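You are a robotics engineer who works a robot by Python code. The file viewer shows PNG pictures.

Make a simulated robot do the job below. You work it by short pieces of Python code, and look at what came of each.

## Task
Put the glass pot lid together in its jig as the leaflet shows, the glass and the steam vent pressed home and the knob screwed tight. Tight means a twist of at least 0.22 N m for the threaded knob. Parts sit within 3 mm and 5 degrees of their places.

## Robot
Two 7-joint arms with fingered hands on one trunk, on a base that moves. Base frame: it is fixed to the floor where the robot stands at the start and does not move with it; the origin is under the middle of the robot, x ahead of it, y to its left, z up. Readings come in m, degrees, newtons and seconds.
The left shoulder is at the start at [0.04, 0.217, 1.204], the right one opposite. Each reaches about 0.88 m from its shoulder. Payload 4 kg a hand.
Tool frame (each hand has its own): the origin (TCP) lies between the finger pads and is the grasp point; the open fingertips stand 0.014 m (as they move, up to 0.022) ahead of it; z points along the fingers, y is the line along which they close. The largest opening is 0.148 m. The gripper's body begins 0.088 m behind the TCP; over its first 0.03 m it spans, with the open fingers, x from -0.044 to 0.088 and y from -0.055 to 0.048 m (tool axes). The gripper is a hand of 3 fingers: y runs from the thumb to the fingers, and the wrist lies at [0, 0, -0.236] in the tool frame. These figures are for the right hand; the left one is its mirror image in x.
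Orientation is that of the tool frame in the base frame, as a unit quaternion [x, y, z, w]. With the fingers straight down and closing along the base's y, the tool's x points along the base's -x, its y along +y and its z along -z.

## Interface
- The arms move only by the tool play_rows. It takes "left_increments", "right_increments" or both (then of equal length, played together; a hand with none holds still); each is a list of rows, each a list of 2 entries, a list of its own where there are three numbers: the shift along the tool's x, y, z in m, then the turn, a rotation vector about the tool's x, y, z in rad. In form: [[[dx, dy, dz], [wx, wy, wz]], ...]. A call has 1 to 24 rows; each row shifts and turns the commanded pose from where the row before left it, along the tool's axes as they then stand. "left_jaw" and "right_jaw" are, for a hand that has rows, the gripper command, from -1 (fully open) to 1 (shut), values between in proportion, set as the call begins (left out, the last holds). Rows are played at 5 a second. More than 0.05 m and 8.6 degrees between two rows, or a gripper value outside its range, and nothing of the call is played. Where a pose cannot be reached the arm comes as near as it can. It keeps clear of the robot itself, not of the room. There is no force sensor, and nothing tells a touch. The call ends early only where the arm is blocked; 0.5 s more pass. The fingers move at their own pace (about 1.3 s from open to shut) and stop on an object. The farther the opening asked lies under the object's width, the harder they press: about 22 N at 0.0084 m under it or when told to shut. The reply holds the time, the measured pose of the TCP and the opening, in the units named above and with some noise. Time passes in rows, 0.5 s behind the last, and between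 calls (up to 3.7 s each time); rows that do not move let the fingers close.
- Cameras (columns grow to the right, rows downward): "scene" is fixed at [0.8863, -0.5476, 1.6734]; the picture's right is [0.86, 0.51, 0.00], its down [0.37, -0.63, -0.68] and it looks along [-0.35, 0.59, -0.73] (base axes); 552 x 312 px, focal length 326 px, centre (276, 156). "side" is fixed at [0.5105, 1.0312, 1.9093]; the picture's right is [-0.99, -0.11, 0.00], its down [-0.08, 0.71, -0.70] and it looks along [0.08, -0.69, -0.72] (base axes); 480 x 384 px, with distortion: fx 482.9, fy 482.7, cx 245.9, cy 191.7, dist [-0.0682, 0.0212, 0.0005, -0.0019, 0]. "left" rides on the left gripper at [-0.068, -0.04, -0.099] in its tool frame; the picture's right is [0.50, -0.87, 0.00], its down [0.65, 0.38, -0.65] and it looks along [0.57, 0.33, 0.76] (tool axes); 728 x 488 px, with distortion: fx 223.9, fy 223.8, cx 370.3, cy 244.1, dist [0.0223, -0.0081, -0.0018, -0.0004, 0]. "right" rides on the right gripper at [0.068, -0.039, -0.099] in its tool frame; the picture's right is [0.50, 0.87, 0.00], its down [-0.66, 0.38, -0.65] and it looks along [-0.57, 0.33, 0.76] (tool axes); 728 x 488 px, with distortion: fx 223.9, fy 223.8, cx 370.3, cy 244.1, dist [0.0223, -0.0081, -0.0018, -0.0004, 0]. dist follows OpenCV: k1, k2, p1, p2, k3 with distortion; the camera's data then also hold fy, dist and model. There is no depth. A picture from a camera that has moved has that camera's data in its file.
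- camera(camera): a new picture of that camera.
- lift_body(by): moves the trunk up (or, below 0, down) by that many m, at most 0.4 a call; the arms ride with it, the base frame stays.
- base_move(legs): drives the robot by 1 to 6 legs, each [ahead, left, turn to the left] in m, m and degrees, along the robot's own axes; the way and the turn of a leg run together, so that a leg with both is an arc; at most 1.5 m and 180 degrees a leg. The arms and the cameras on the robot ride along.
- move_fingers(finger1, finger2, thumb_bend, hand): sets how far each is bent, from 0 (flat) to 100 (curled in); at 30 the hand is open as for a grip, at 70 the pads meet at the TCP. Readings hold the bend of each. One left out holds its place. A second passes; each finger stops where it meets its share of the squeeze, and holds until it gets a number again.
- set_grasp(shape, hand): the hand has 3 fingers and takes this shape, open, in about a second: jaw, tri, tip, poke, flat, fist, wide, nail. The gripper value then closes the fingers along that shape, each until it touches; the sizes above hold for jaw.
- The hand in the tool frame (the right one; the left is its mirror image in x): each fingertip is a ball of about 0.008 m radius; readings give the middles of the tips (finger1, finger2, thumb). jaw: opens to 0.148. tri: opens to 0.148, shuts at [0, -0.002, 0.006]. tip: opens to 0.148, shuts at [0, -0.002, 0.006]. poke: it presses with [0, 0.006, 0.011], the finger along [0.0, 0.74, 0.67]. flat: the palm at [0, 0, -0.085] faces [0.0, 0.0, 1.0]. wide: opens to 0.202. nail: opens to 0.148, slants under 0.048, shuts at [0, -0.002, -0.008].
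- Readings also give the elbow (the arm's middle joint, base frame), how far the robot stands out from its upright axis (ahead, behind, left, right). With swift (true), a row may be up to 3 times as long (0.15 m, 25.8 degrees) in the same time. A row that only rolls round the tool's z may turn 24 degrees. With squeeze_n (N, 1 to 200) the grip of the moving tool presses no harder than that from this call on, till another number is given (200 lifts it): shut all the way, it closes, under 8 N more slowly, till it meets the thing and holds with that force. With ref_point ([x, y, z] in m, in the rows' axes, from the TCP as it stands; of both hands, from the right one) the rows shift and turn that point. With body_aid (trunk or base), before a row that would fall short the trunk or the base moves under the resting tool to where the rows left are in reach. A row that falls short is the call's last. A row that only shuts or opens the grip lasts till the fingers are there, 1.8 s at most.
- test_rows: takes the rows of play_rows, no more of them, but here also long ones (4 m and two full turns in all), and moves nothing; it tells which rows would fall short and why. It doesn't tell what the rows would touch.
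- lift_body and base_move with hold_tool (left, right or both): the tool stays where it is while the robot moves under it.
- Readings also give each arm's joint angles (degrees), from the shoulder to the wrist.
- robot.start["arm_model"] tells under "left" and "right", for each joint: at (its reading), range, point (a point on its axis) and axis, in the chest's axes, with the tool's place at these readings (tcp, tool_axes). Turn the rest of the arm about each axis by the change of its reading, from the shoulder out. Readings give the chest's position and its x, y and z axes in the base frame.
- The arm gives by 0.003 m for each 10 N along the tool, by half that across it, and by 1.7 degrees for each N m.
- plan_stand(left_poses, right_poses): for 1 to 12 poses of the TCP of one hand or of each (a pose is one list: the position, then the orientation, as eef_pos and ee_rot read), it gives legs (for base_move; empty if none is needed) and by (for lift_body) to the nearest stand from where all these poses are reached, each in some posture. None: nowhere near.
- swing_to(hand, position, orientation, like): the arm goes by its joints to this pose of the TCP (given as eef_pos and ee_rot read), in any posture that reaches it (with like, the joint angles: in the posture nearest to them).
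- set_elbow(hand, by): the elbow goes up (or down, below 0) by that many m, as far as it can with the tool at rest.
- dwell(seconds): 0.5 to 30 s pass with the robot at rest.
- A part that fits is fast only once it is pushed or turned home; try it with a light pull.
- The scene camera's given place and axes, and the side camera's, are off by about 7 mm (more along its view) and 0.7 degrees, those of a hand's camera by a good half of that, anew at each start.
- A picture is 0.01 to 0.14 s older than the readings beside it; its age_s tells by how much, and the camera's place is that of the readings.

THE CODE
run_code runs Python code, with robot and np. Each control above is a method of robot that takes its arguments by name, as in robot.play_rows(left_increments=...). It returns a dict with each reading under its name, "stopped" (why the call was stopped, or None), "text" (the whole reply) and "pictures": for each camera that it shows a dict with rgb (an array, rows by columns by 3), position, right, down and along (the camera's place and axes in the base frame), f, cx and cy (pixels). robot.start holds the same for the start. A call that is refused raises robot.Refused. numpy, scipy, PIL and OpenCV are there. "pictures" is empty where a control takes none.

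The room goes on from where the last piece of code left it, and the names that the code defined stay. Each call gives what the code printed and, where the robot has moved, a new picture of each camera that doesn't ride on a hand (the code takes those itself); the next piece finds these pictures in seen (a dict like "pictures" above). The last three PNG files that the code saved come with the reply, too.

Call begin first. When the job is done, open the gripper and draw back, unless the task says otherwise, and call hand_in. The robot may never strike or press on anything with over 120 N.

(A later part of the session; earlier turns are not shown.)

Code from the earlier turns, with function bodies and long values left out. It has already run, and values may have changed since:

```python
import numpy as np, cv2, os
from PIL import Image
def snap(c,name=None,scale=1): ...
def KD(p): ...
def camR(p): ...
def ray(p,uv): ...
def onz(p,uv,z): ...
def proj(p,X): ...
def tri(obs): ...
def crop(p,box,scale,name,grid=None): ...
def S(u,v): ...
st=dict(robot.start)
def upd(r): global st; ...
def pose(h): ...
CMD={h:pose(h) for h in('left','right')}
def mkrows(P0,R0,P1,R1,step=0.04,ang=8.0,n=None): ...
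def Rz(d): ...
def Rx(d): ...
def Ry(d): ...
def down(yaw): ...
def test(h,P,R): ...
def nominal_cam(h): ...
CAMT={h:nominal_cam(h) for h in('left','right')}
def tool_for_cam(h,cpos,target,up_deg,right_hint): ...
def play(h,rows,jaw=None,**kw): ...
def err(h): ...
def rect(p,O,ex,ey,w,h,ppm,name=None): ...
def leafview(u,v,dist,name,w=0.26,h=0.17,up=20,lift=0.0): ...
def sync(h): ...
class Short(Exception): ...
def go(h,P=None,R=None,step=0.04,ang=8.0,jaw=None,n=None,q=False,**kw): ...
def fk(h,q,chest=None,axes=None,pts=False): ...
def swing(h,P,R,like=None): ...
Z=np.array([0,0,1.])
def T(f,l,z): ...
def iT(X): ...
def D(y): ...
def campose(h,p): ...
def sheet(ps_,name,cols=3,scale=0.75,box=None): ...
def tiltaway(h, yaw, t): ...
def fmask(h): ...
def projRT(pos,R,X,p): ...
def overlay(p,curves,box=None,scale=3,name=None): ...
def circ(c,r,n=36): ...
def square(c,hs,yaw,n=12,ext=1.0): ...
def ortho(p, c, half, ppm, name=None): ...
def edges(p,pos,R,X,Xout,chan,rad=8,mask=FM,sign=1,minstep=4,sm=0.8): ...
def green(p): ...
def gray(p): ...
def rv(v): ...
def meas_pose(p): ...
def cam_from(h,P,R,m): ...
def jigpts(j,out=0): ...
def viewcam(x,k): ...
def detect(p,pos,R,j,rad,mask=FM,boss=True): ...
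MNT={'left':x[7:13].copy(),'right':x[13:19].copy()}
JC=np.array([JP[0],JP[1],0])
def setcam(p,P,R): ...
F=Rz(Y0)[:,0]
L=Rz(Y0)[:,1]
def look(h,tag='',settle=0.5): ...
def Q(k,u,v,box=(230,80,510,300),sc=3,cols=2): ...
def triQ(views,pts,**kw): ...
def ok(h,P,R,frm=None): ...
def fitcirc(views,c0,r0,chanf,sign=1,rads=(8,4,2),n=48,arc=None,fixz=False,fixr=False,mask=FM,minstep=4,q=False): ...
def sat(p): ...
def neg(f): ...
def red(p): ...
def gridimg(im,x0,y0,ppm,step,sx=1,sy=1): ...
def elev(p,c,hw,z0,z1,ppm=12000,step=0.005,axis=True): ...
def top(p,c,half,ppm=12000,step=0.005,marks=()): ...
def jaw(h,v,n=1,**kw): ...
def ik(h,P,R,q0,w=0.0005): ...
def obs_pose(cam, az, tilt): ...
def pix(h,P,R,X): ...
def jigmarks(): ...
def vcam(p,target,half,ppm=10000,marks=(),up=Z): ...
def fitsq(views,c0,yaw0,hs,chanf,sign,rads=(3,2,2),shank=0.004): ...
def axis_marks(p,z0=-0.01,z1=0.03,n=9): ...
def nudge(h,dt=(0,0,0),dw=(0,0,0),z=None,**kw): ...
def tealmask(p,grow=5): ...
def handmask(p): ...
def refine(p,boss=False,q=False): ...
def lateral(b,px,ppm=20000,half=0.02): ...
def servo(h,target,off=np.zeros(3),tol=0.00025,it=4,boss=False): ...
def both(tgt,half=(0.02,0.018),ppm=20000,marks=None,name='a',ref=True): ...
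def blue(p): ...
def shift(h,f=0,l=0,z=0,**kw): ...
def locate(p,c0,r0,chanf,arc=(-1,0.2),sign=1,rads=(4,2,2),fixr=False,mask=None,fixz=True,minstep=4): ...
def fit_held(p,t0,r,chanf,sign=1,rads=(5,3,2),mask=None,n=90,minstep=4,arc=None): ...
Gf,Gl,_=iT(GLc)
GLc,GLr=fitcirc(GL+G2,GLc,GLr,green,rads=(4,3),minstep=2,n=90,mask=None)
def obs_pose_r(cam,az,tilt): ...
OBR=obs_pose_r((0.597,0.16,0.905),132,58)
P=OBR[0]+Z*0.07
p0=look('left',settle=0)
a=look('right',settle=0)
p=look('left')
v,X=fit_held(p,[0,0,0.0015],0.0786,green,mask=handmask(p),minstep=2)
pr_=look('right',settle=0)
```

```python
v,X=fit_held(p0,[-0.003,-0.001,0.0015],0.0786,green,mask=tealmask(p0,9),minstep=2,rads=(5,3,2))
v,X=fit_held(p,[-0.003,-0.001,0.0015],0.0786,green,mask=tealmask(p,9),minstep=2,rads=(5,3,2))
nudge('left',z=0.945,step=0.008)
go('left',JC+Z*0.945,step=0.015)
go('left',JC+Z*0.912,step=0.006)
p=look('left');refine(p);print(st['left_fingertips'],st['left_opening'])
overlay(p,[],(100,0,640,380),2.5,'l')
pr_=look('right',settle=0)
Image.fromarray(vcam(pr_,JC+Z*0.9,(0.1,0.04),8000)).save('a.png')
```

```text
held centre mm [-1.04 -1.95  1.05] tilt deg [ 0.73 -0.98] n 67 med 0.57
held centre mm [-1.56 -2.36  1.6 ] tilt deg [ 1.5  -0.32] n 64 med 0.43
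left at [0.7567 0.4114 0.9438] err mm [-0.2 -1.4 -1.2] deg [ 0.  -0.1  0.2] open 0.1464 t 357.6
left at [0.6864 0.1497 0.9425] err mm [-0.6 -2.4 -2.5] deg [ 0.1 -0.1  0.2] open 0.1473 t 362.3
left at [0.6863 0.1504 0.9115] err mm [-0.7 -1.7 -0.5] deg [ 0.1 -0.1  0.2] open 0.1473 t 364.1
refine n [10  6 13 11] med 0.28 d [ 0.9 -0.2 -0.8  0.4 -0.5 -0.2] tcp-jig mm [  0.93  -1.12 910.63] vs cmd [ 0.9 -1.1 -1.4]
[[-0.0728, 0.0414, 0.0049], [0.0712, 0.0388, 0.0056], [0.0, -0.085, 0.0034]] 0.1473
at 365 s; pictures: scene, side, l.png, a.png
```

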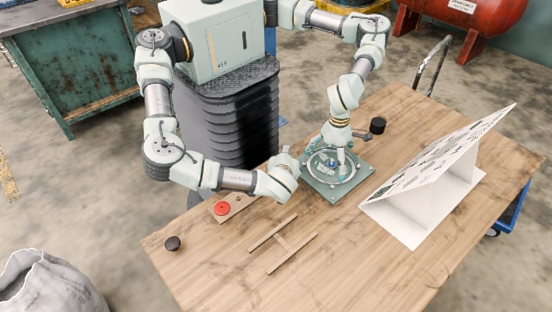

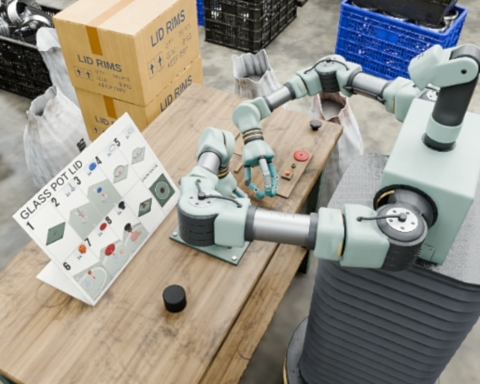

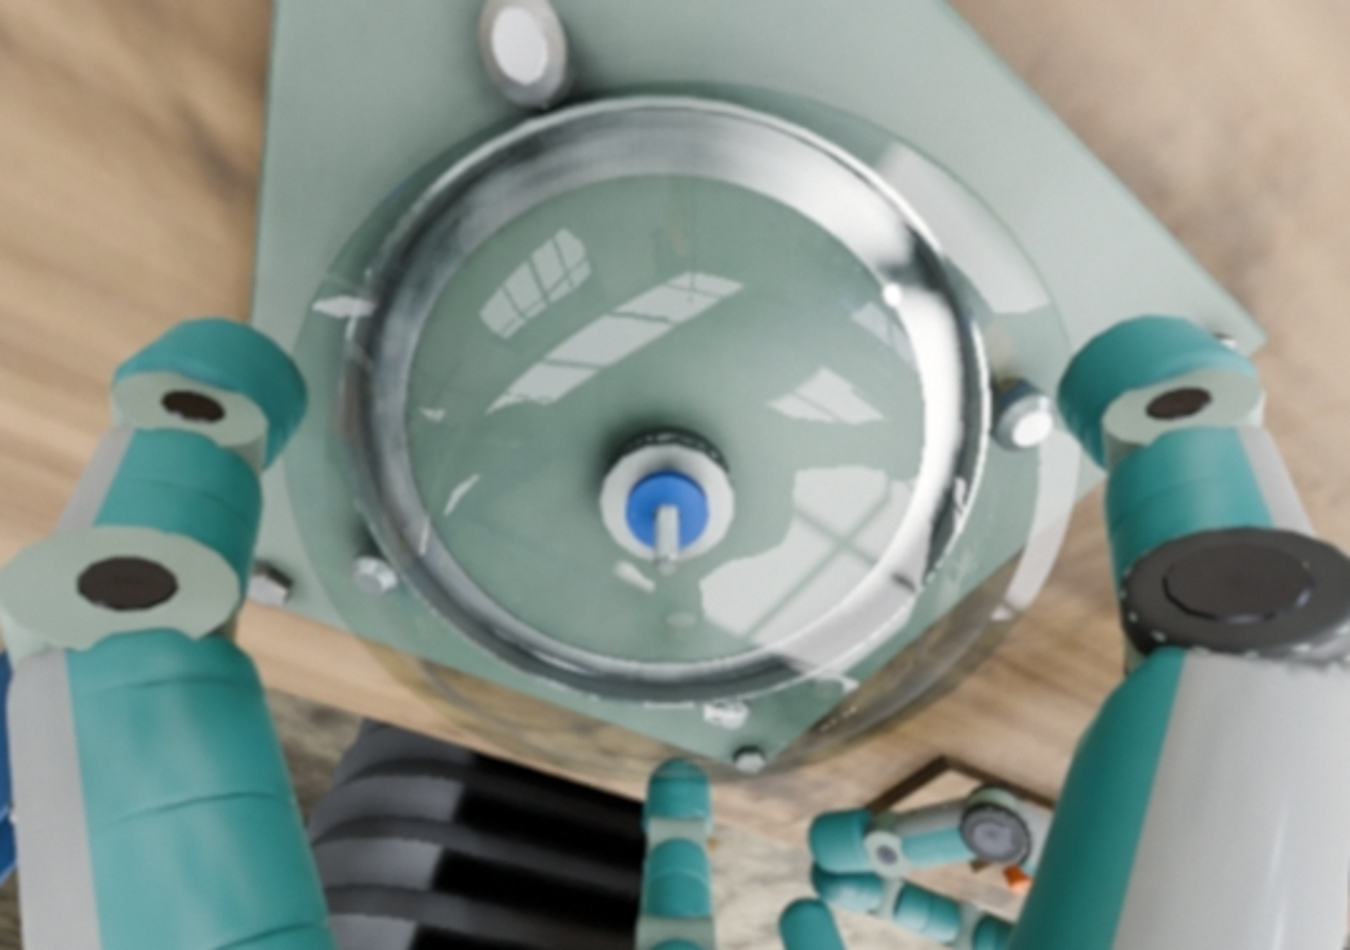

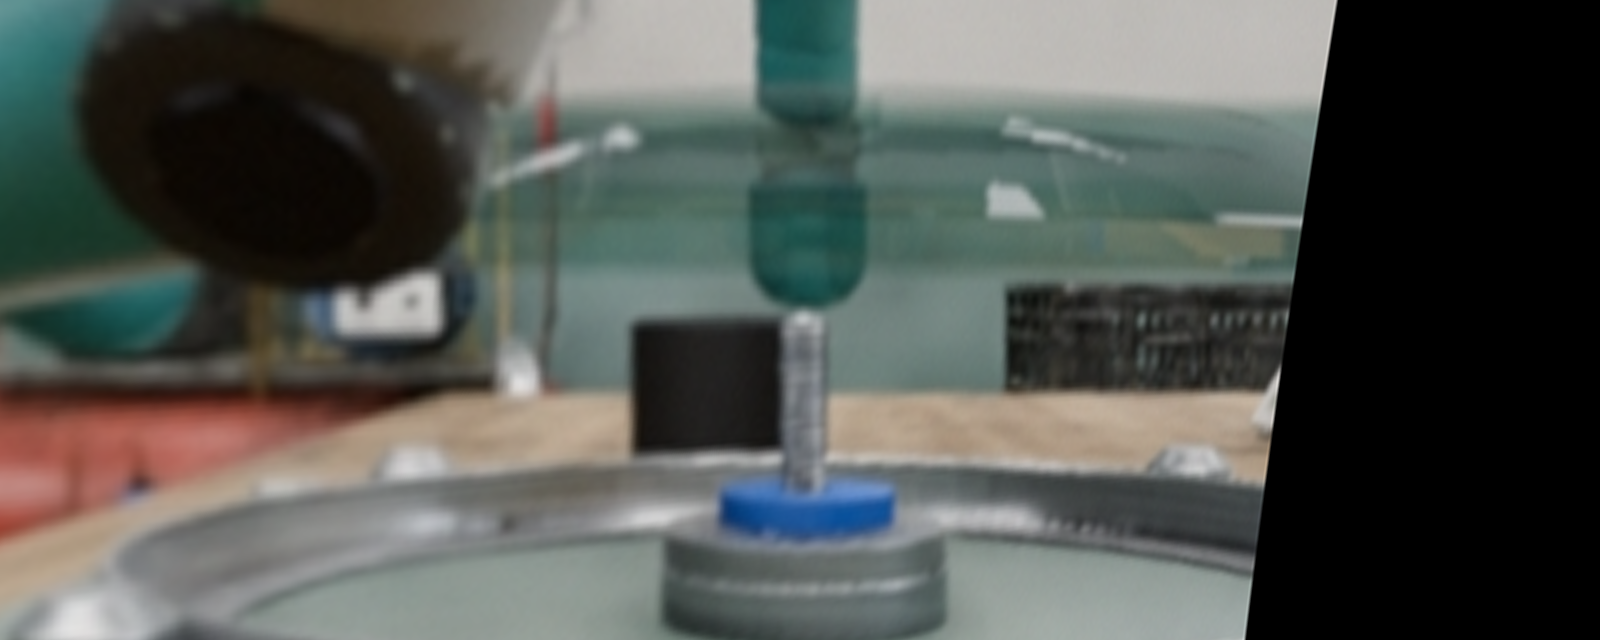

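```python
def enh(im,lo=1,hi=99):
    im=im.astype(float);a=np.percentile(im,lo,axis=(0,1));b=np.percentile(im,hi,axis=(0,1))
    return np.clip((im-a.mean())/(b.mean()-a.mean())*255,0,255).astype(np.uint8)
def avg(h,p,n=4):
    ims=[p['rgb'].astype(float)]+[snap(h)['rgb'].astype(float) for i in range(n-1)]
    print('frame diff',np.abs(ims[0]-ims[1]).mean())
    p['rgb']=np.mean(ims,0).round().astype(np.uint8)
avg('left',p,5)
def gm(p):
    a=p['rgb'].astype(float);return (a[...,1]-a[...,0])/(a.sum(2)+30)*1500
v,X=fit_held(p,[-0.001,-0.002,0.003],0.0786,gm,mask=tealmask(p,9),minstep=2,rads=(4,2,2),n=140)
v2,X2=fit_held(p,v[:3],0.0786,gray,sign=0,mask=tealmask(p,9),minstep=2,rads=(2,2),n=140)
overlay(p,[X,X2],(150,0,590,330),3.4,'l')
ax=[p['P']+p['R']@np.r_[v[:2],z] for z in np.arange(-0.02,0.001,0.004)]
Image.fromarray(np.hstack([enh(vcam(p,p['P']+Z*0.01,0.014,25000)),vcam(p,p['P']+Z*0.01,0.014,25000,[ax])])).save('a.png')
```

```text
frame diff 8.211721424067736
held centre mm [-0.96 -2.92  2.1 ] tilt deg [ 0.43 -0.07] n 83 med 0.38
held centre mm [-1.06 -3.04  2.06] tilt deg [-0.26  0.74] n 81 med 0.18
at 365 s; pictures: l.png, a.png
```

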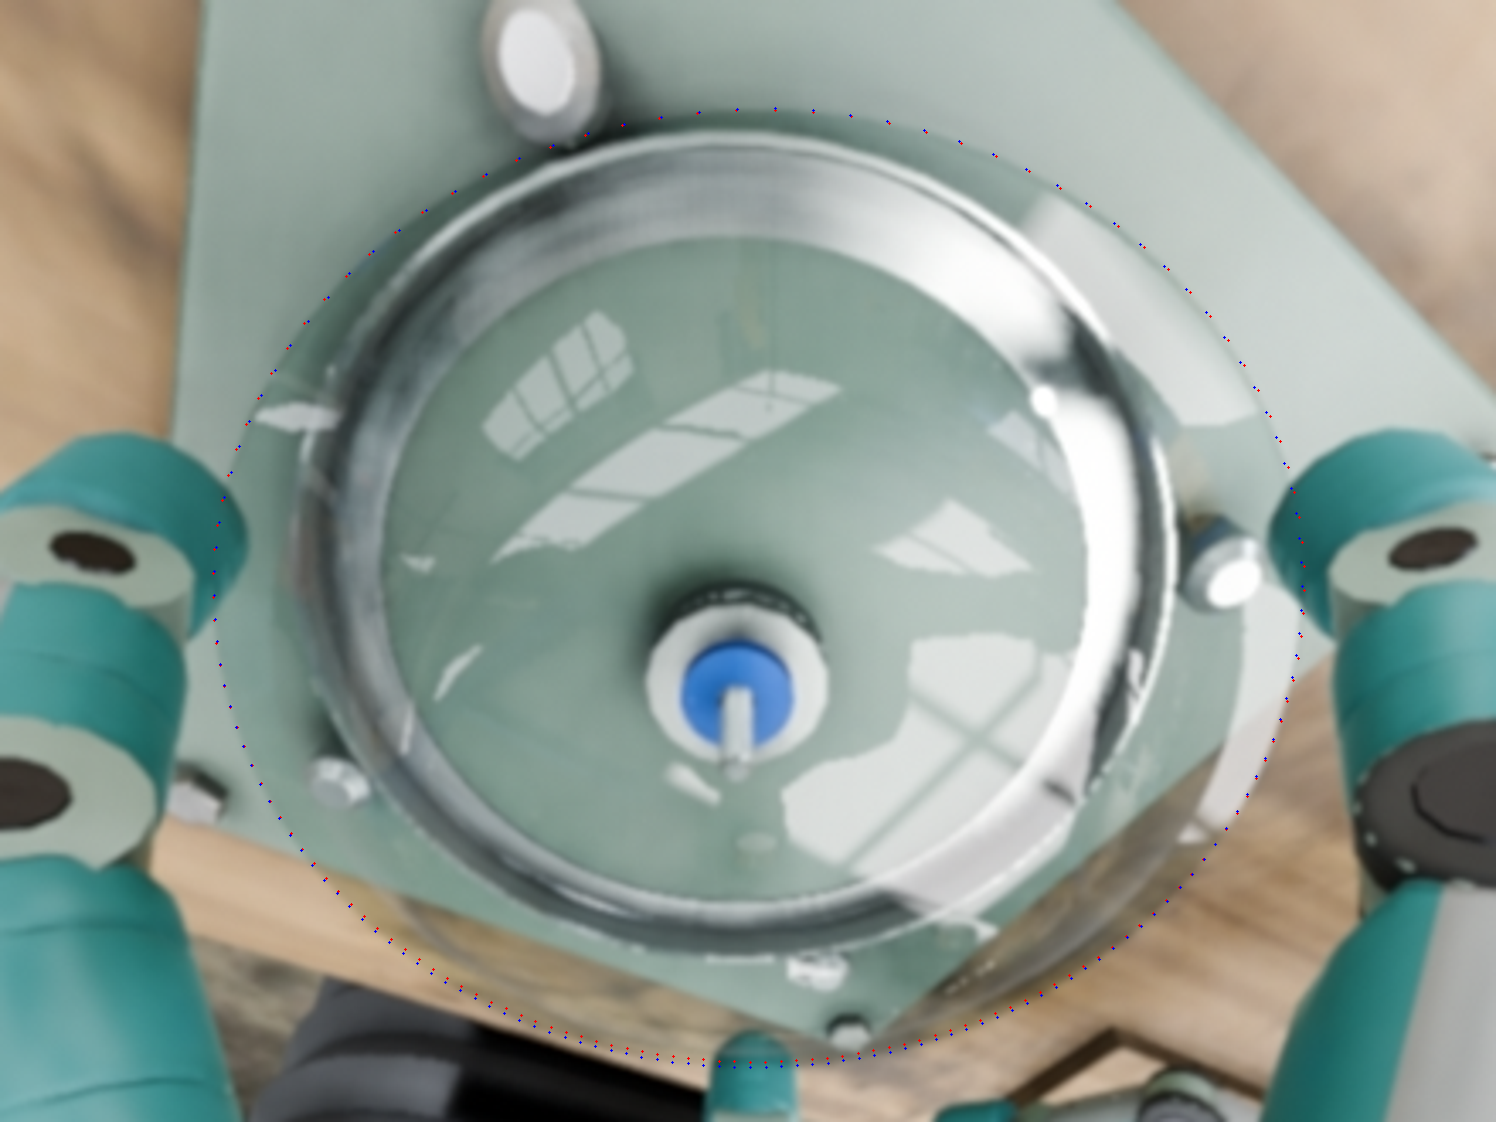

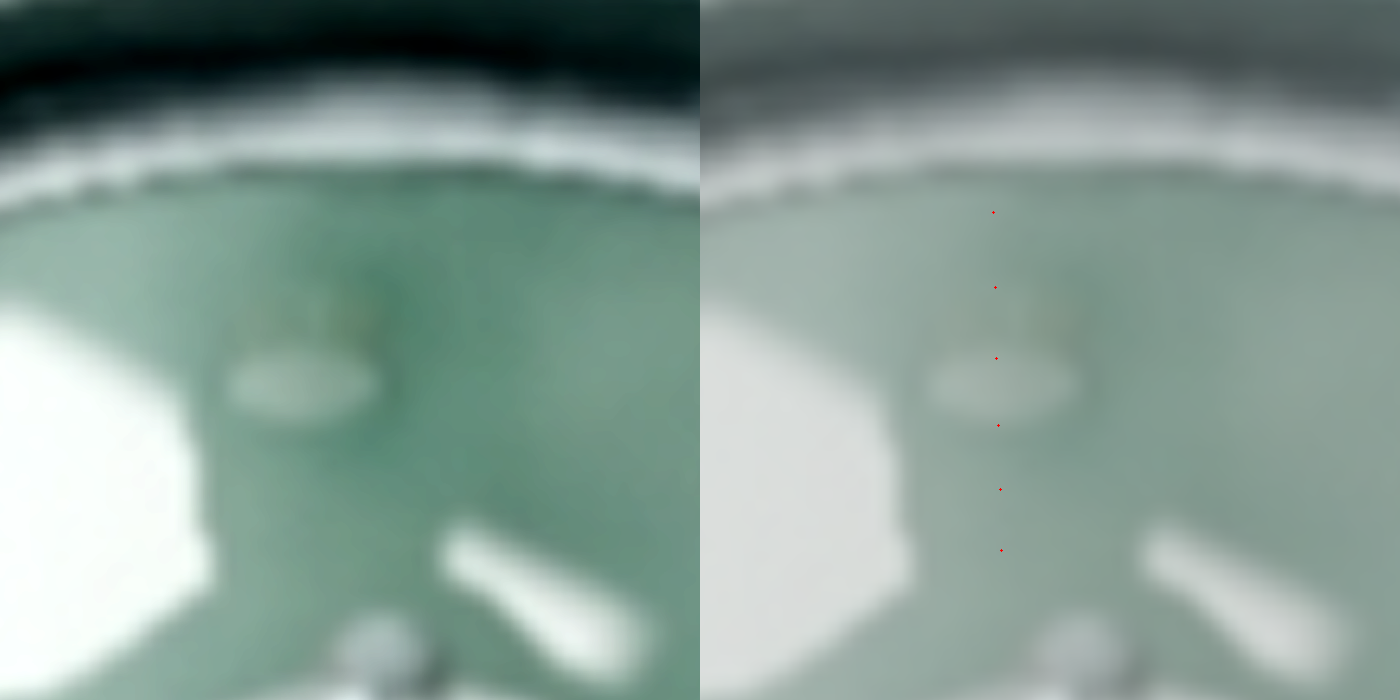

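```python
def vray(p,target,half,ppm,px):
    d=np.array(target)-p['position'];d/=np.linalg.norm(d);r=np.cross(d,Z);r/=np.linalg.norm(r);dn=np.cross(d,r)
    hw,hh=(half,half) if np.isscalar(half) else half
    Y=np.array(target)+((px[0]+.5)/ppm-hw)*r+((px[1]+.5)/ppm-hh)*dn
    v=Y-p['position'];return v/np.linalg.norm(v)
def vz(p,target,half,ppm,px,z):
    v=vray(p,target,half,ppm,px);return p['position']+v*(z-p['position'][2])/v[2]
Hh=vz(p,p['P']+Z*0.01,0.014,25000,(303,385),p['P'][2]+0.0106);print(p['R'].T@(Hh-p['P'])*1000)
Hs=vz(p,p['P']+Z*0.01,0.014,25000,(379,650),0.8998);print(iT(Hs-JC)*1000)
OFF=np.array([-0.00100,-0.0028,-0.0086])
p=servo('left',JC+Z*0.902+T(-0.0001,-0.0001,0),OFF,tol=0.0003)
avg('left',p,3)
v,X=fit_held(p,[-0.001,-0.003,0.002],0.0786,gray,sign=0,mask=tealmask(p,9),minstep=2,rads=(2,2),n=140)
pr_=look('right',settle=0)
ax=[p['P']+p['R']@(OFF+[0,0,z]) for z in(-0.004,0,0.004)]
sheet([enh(vcam(p,JC+Z*0.9,0.014,25000)),vcam(p,JC+Z*0.9,0.014,25000,[ax]),enh(vcam(pr_,JC+Z*0.9,0.014,25000)),vcam(pr_,JC+Z*0.9,0.014,25000,[ax])],'a',2,1)
```

```text
[ -1.2118  -2.7987 -10.5951]
[ -0.0747  -0.151  899.8   ]
  servo err mm [ -3.9    1.61 -17.34]
  servo err mm [ 0.31 -0.72 -1.43]
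  servo err mm [-0.36  0.53 -0.51]
  servo err mm [-0.17 -0.09  0.3 ]
frame diff 12.477384893112353
held centre mm [-0.74 -3.24  2.38] tilt deg [-0.79  0.42] n 81 med 0.33
at 369 s; pictures: scene, side, a.png
```

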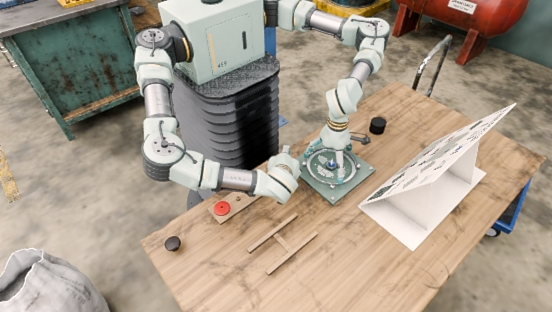

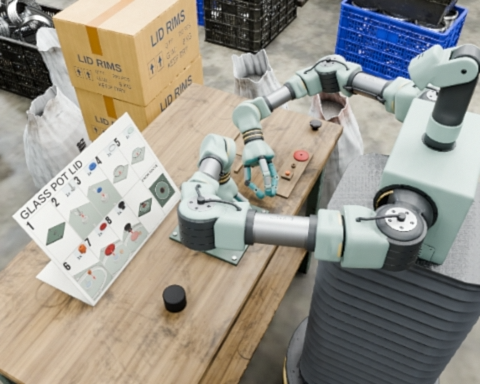

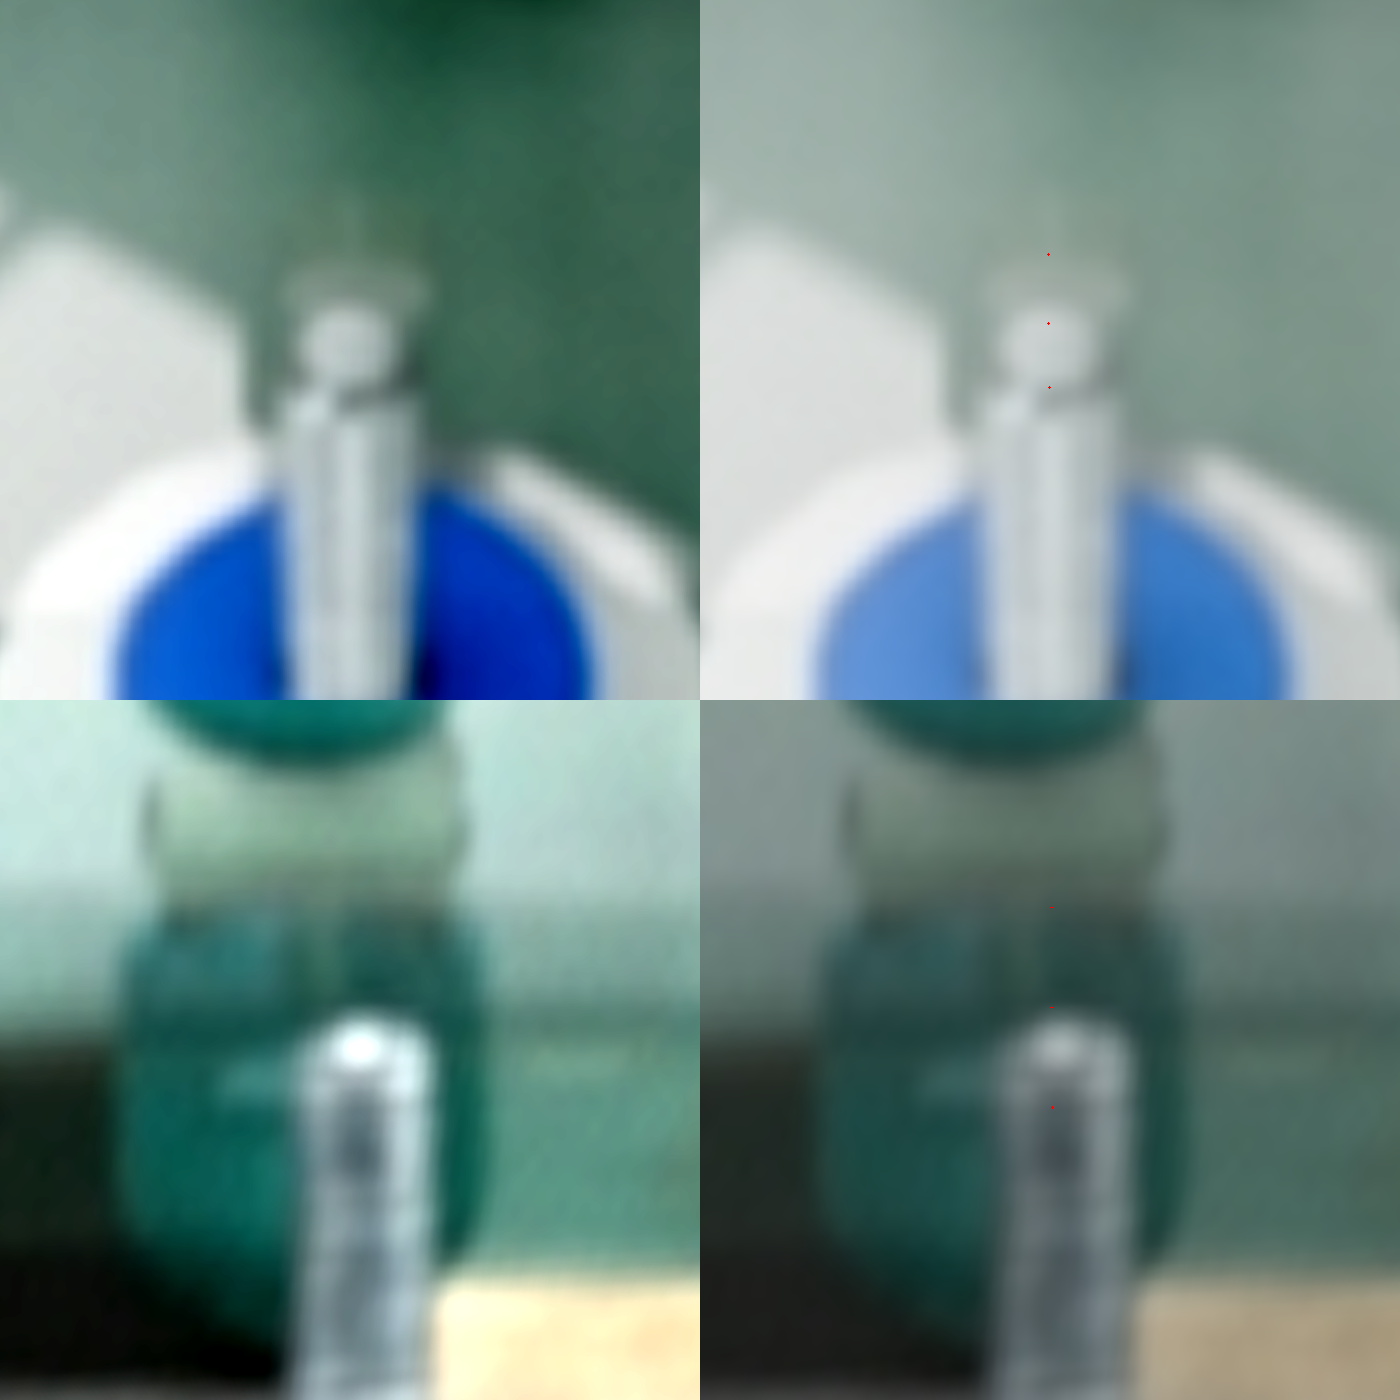

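```python
shift('left',0,0,-6,step=0.001)
p=look('left');refine(p);avg('left',p,3);print(st['left_fingertips'])
v,X=fit_held(p,[-0.001,-0.003,0.002],0.0786,gray,sign=0,mask=tealmask(p,9),minstep=2,rads=(2,2),n=140);print(iT(X.mean(0)-JC)*1000)
pr_=look('right',settle=0)
sheet([enh(vcam(p,JC+Z*0.9,0.014,25000)),enh(vcam(pr_,JC+Z*0.9,0.014,25000))],'a',2,1)
Image.fromarray(vcam(pr_,JC+Z*0.885-0.02*F,(0.085,0.035),9000)).save('b.png')
overlay(p,[],(100,0,640,380),2.5,'l');
```

```text
refine n [10  5  9  5] med 0.37 d [-0.3 -0.3 -0.4 -0.1 -0.1 -0.7] tcp-jig mm [ -2.52   0.84 886.95] vs cmd [ 1.  -0.4 -1.7]
frame diff 9.685696646249925
[[-0.073, 0.0414, 0.0039], [0.0713, 0.0405, 0.0054], [0.0, -0.0859, 0.0033]]
held centre mm [-0.77 -3.12  2.56] tilt deg [-0.79  0.46] n 82 med 0.35
[  0.5808  -0.031  884.3903]
at 371 s; pictures: scene, side, a.png, b.png, l.png
```

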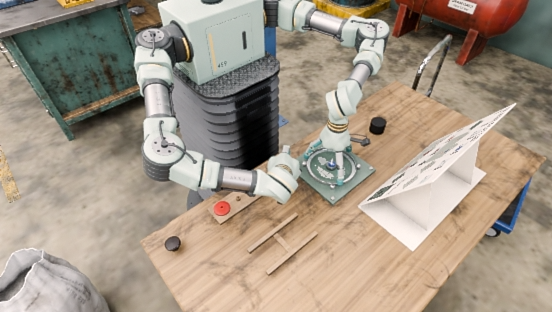

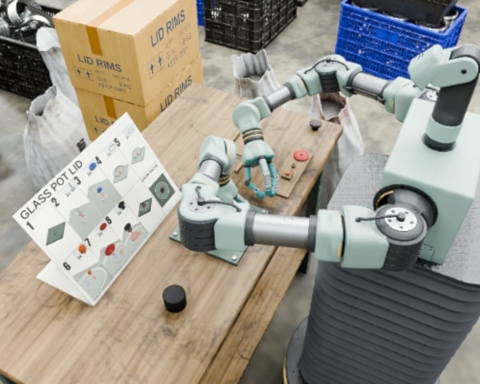

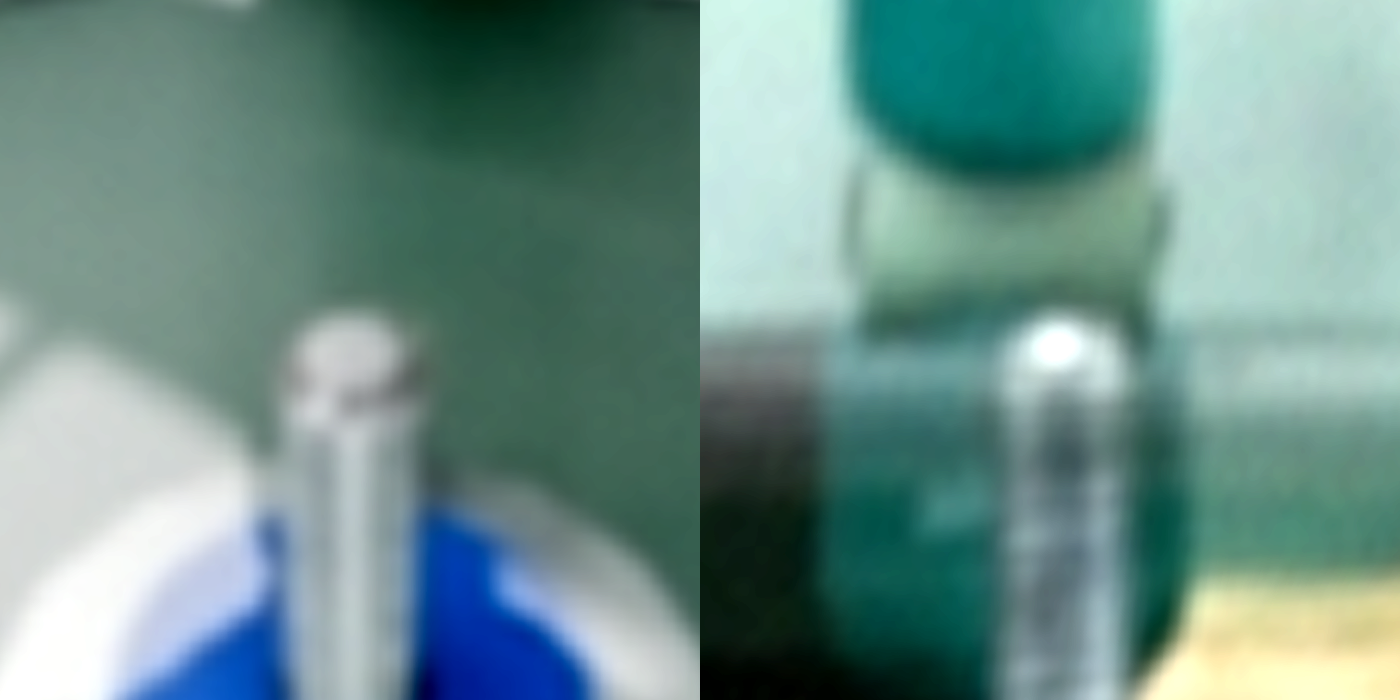

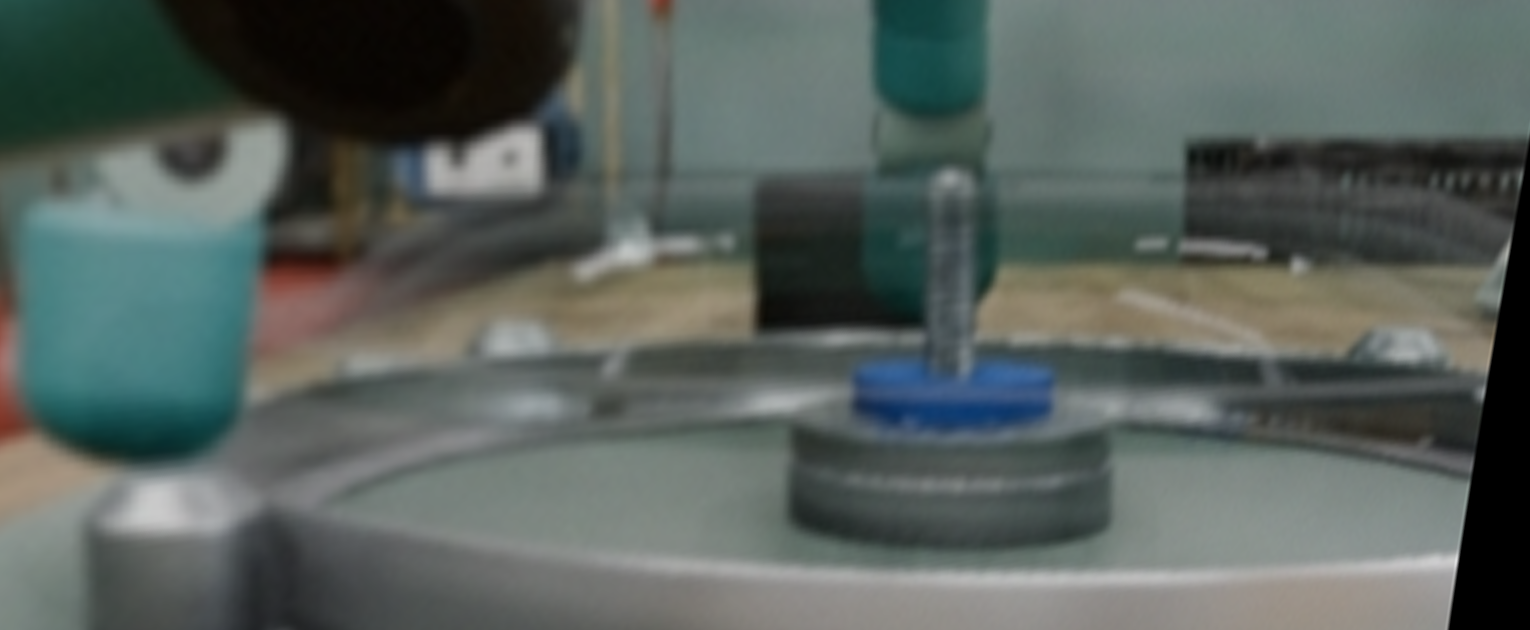

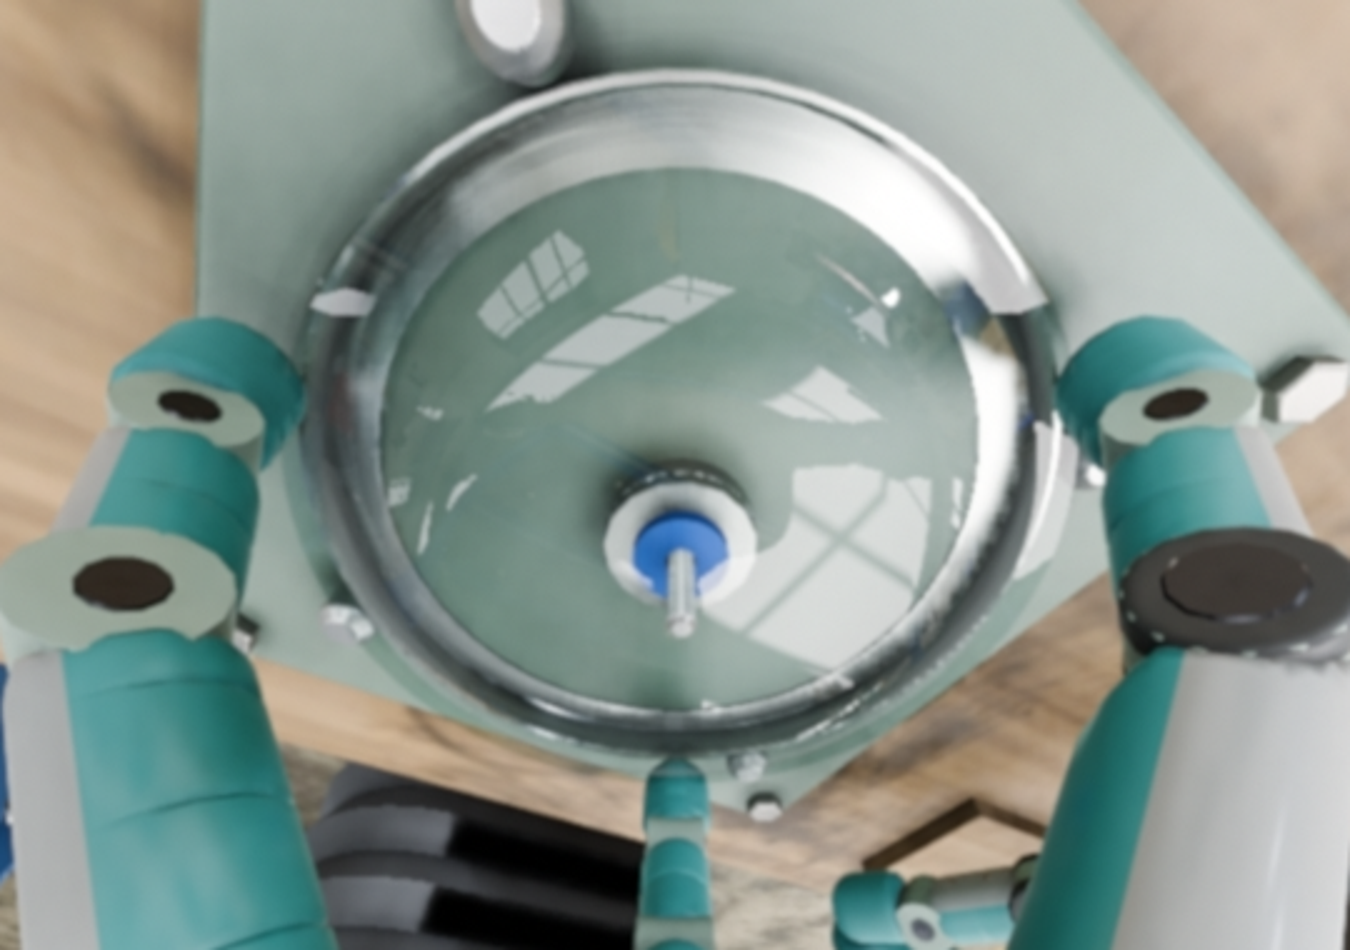

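```python
for b in(p,):
    Image.fromarray(np.hstack([enh(top(b,JC+Z*(b['P'][2]+0.010)-0.038*L,0.015,20000))])).save('a.png')
shift('left',-0.4,0,-2,step=0.0007)
p=look('left');refine(p);print(st['left_fingertips'])
pr_=look('right',settle=0)
Image.fromarray(vcam(pr_,JC+Z*0.885-0.02*F,(0.085,0.035),9000)).save('b.png')
```

```text
refine n [10  5  8  4] med 0.22 d [ 0.3  0.6  0.   0.2 -0.3  0.5] tcp-jig mm [ -3.1    0.74 884.81] vs cmd [ 0.9 -0.5 -1.8]
[[-0.0731, 0.041, 0.0055], [0.0713, 0.0405, 0.0054], [0.0, -0.0859, 0.0033]]
at 373 s; pictures: scene, side, a.png, b.png
```

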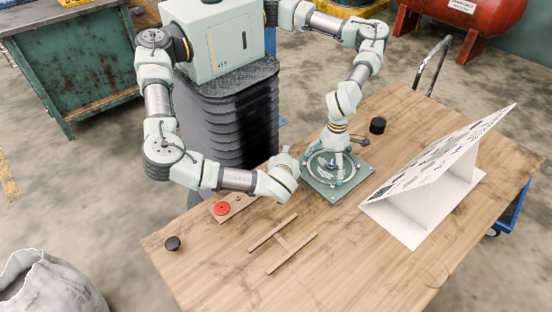

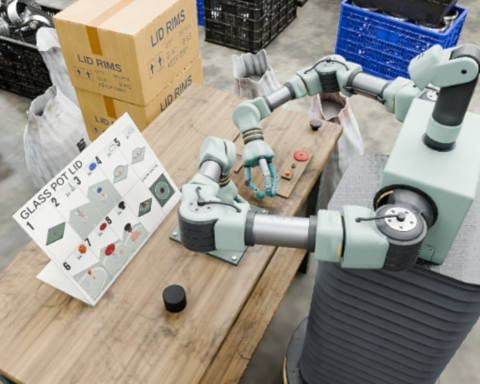

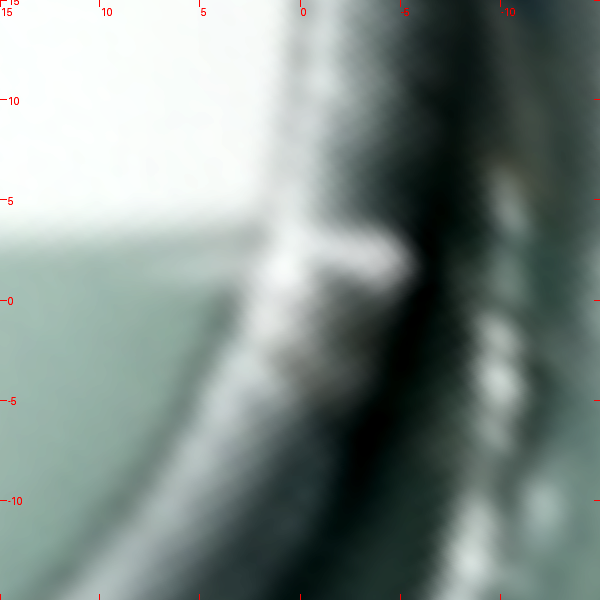

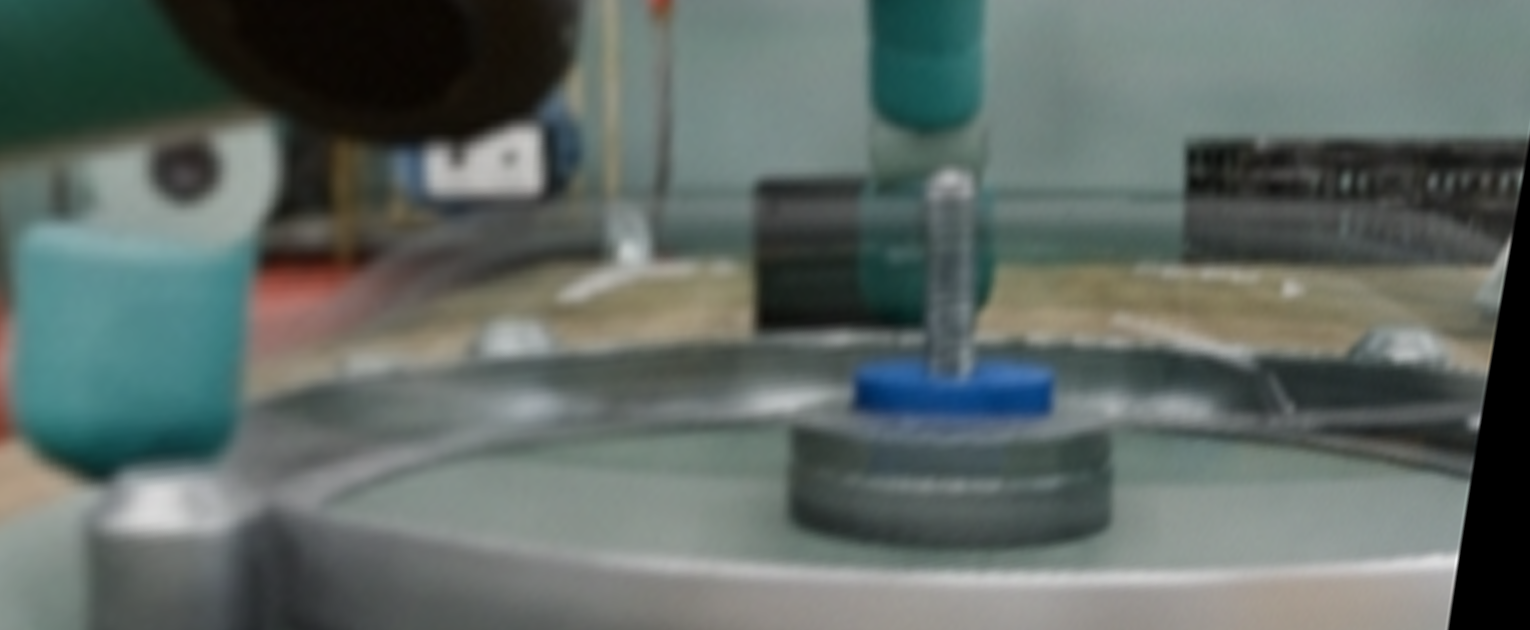

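```python
shift('left',0,0,-1.3,step=0.0007)
jaw('left',0.0,squeeze_n=5);print(st['left_fingertips'])
a=look('right',settle=0)
jaw('left',-0.72);upd(robot.dwell(seconds=1));print(st['left_fingertips'])
p=look('left');refine(p)
pr_=look('right',settle=0)
sheet([vcam(b,JC+Z*0.885-0.02*F,(0.085,0.03),9000) for b in(a,pr_)],'b',1,1)
overlay(p,[],(100,0,640,380),2.5,'l');
```

```text
[[-0.0731, 0.041, 0.0055], [0.0704, 0.0397, 0.0039], [-0.0006, -0.0868, 0.0031]]
[[-0.0818, 0.0471, -0.0015], [0.0827, 0.0468, -0.0015], [-0.0006, -0.0948, -0.0027]]
refine n [7 4 9 5] med 0.23 d [ 0.4  0.1 -0.9  0.2 -0.5 -0.5] tcp-jig mm [ -3.86   0.59 883.74] vs cmd [ 0.1 -0.7 -1.6]
at 378 s; pictures: scene, side, b.png, l.png
```

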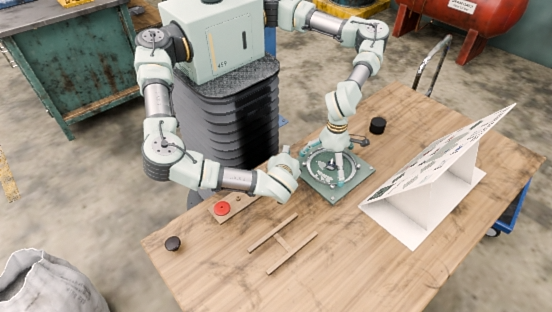

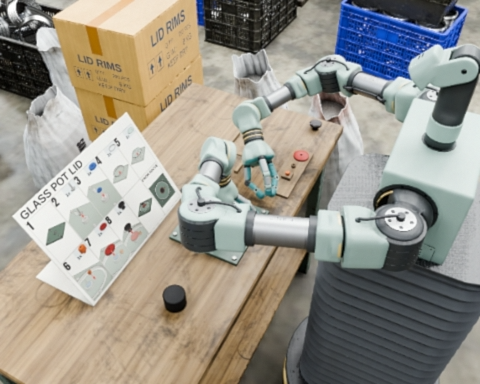

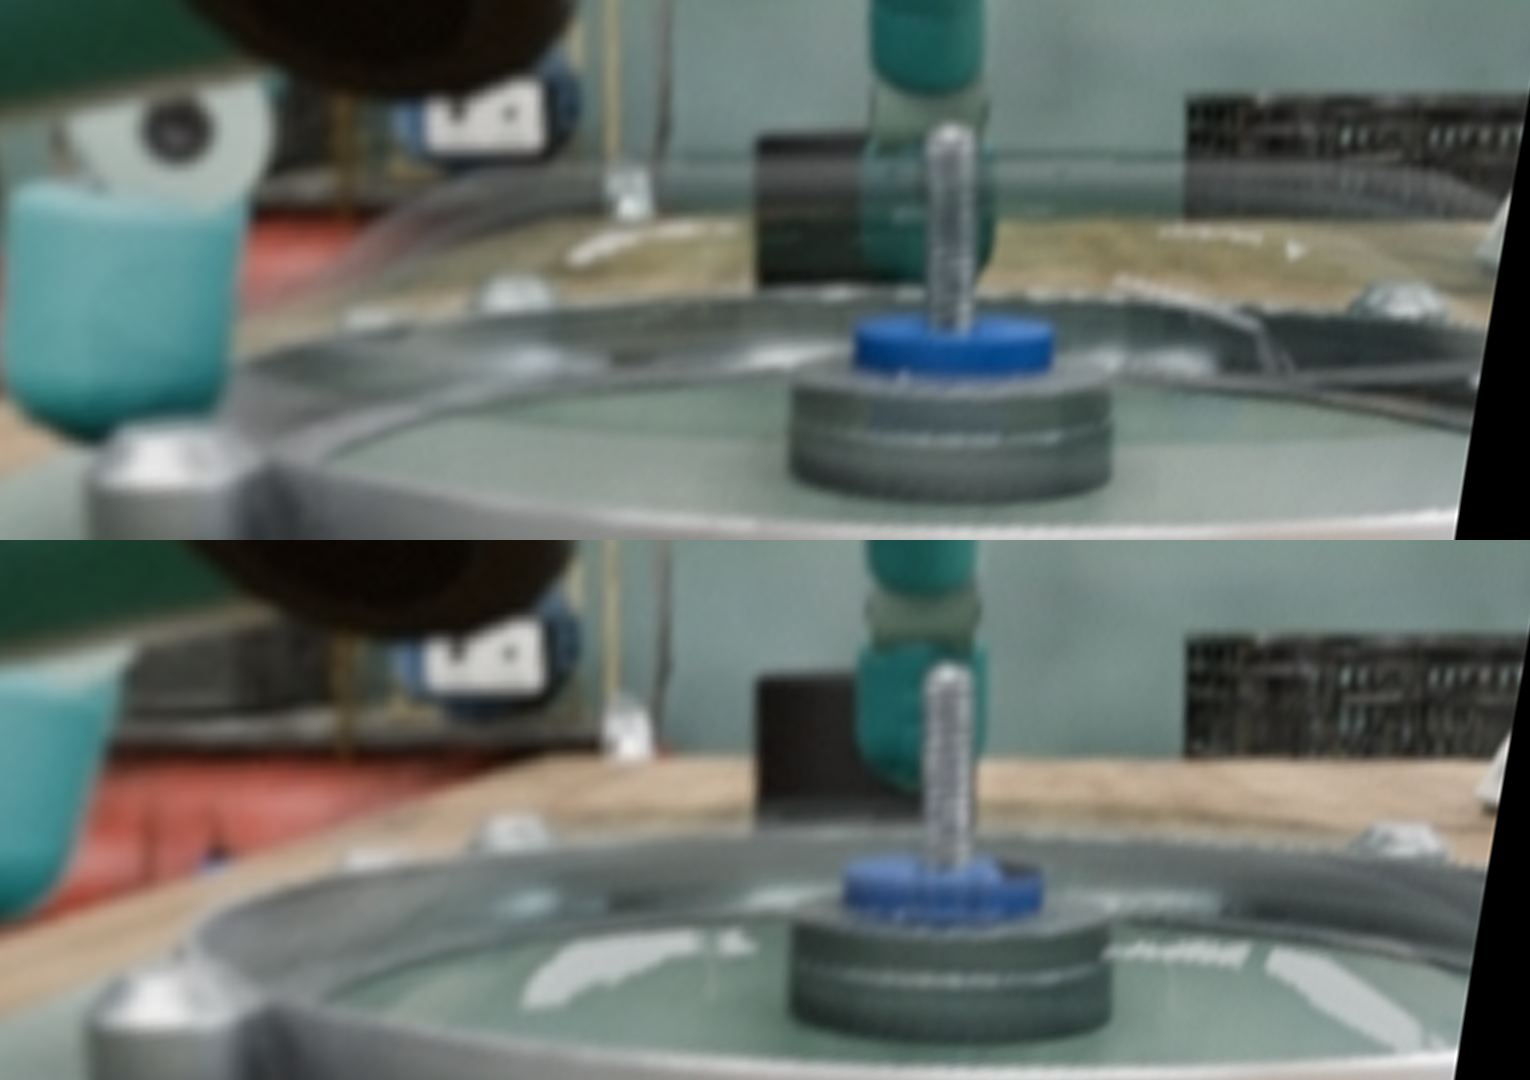

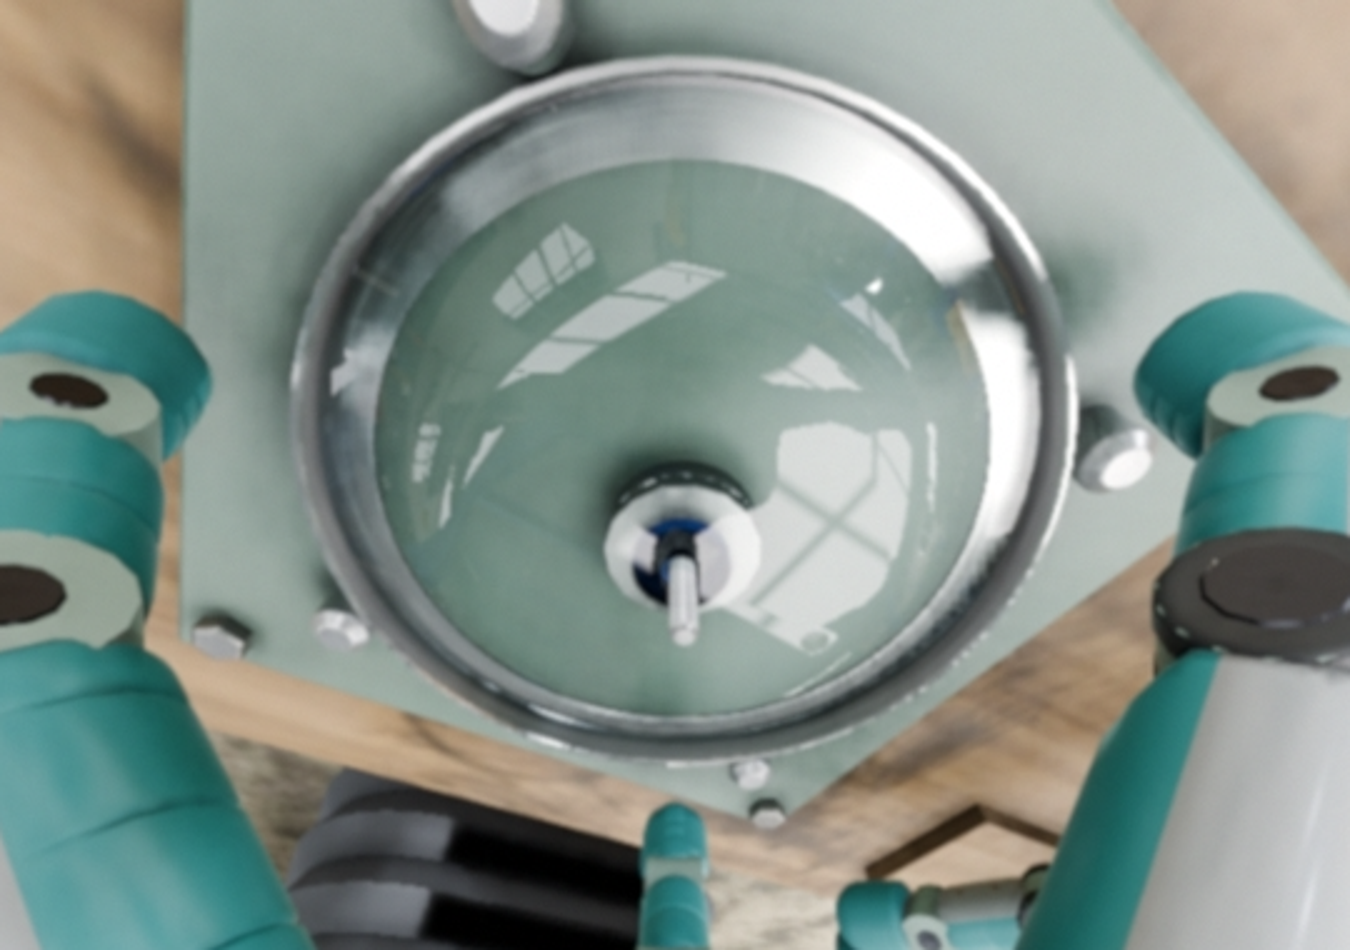

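```python
before=pr_
nudge('left',z=0.925,step=0.008)
r=upd(robot.set_grasp(shape='jaw',hand='left'));jaw('left',0.0,squeeze_n=200);upd(robot.dwell(seconds=1));print(st['left_fingertips'])
go('left',JC+Z*0.905,step=0.01)
p=look('left');refine(p);bias=p['P']-CMD['left'][0];avg('left',p,3);pre_top=p
overlay(p,[],(100,0,640,380),2.5,'l');
go('left',JC+Z*0.895-bias,step=0.003)
ims=[]
for d in(4,4,4):
    shift('left',0,0,-d,step=0.002);upd(robot.dwell(seconds=0.5))
    e=(pose('left')[0]-CMD['left'][0]-bias)*1000
    print('cmd z',CMD['left'][0][2].round(4),'z',pose('left')[0][2],'give',e.round(1),'F~',(e[2]/0.3).round(0),st['left_fingertips'])
    ims.append(look('right',settle=0))
sheet([vcam(b,JC+Z*0.885-0.02*F,(0.085,0.02),9000) for b in[before]+ims],'b',1,1)
```

```text
left at [0.6839 0.1519 0.9233] err mm [ 0.2 -2.7 -1.7] deg [ 0.2 -0.2  0.2] open 0.1763 t 379.5
[[-0.0393, 0.0225, 0.005], [0.039, 0.0218, 0.0055], [0.0008, -0.0451, 0.0057]]
left at [0.6871 0.1493 0.9034] err mm [ 0.1 -2.8 -1.6] deg [ 0.1 -0.1  0.2] open 0.0739 t 384.5
refine n [11 12  8 10] med 0.29 d [ 0.   0.6 -0.5  0.7  0.1 -1. ] tcp-jig mm [  0.48  -1.09 903.03] vs cmd [ 0.5 -1.1 -2. ]
frame diff 7.657189207650274
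left at [0.6868 0.1515 0.8975] err mm [-0.2 -1.8  0.5] deg [ 0.2 -0.2  0.2] open 0.0739 t 385.8
cmd z 0.893 z 0.8974 give [-0.3 -0.7  6.4] F~ 21.0 [[-0.0393, 0.0221, 0.0062], [0.0386, 0.0222, 0.005], [0.0008, -0.0451, 0.0057]]
cmd z 0.889 z 0.8959 give [ 0.8 -1.8  8.9] F~ 30.0 [[-0.0386, 0.023, 0.0066], [0.0392, 0.0235, 0.005], [0.0008, -0.0451, 0.0057]]
cmd z 0.885 z 0.8959 give [ 0.7 -1.8 12.9] F~ 43.0 [[-0.0386, 0.023, 0.0066], [0.0374, 0.0222, 0.0057], [0.0008, -0.0451, 0.0057]]
at 389 s; pictures: scene, side, l.png, b.png
```

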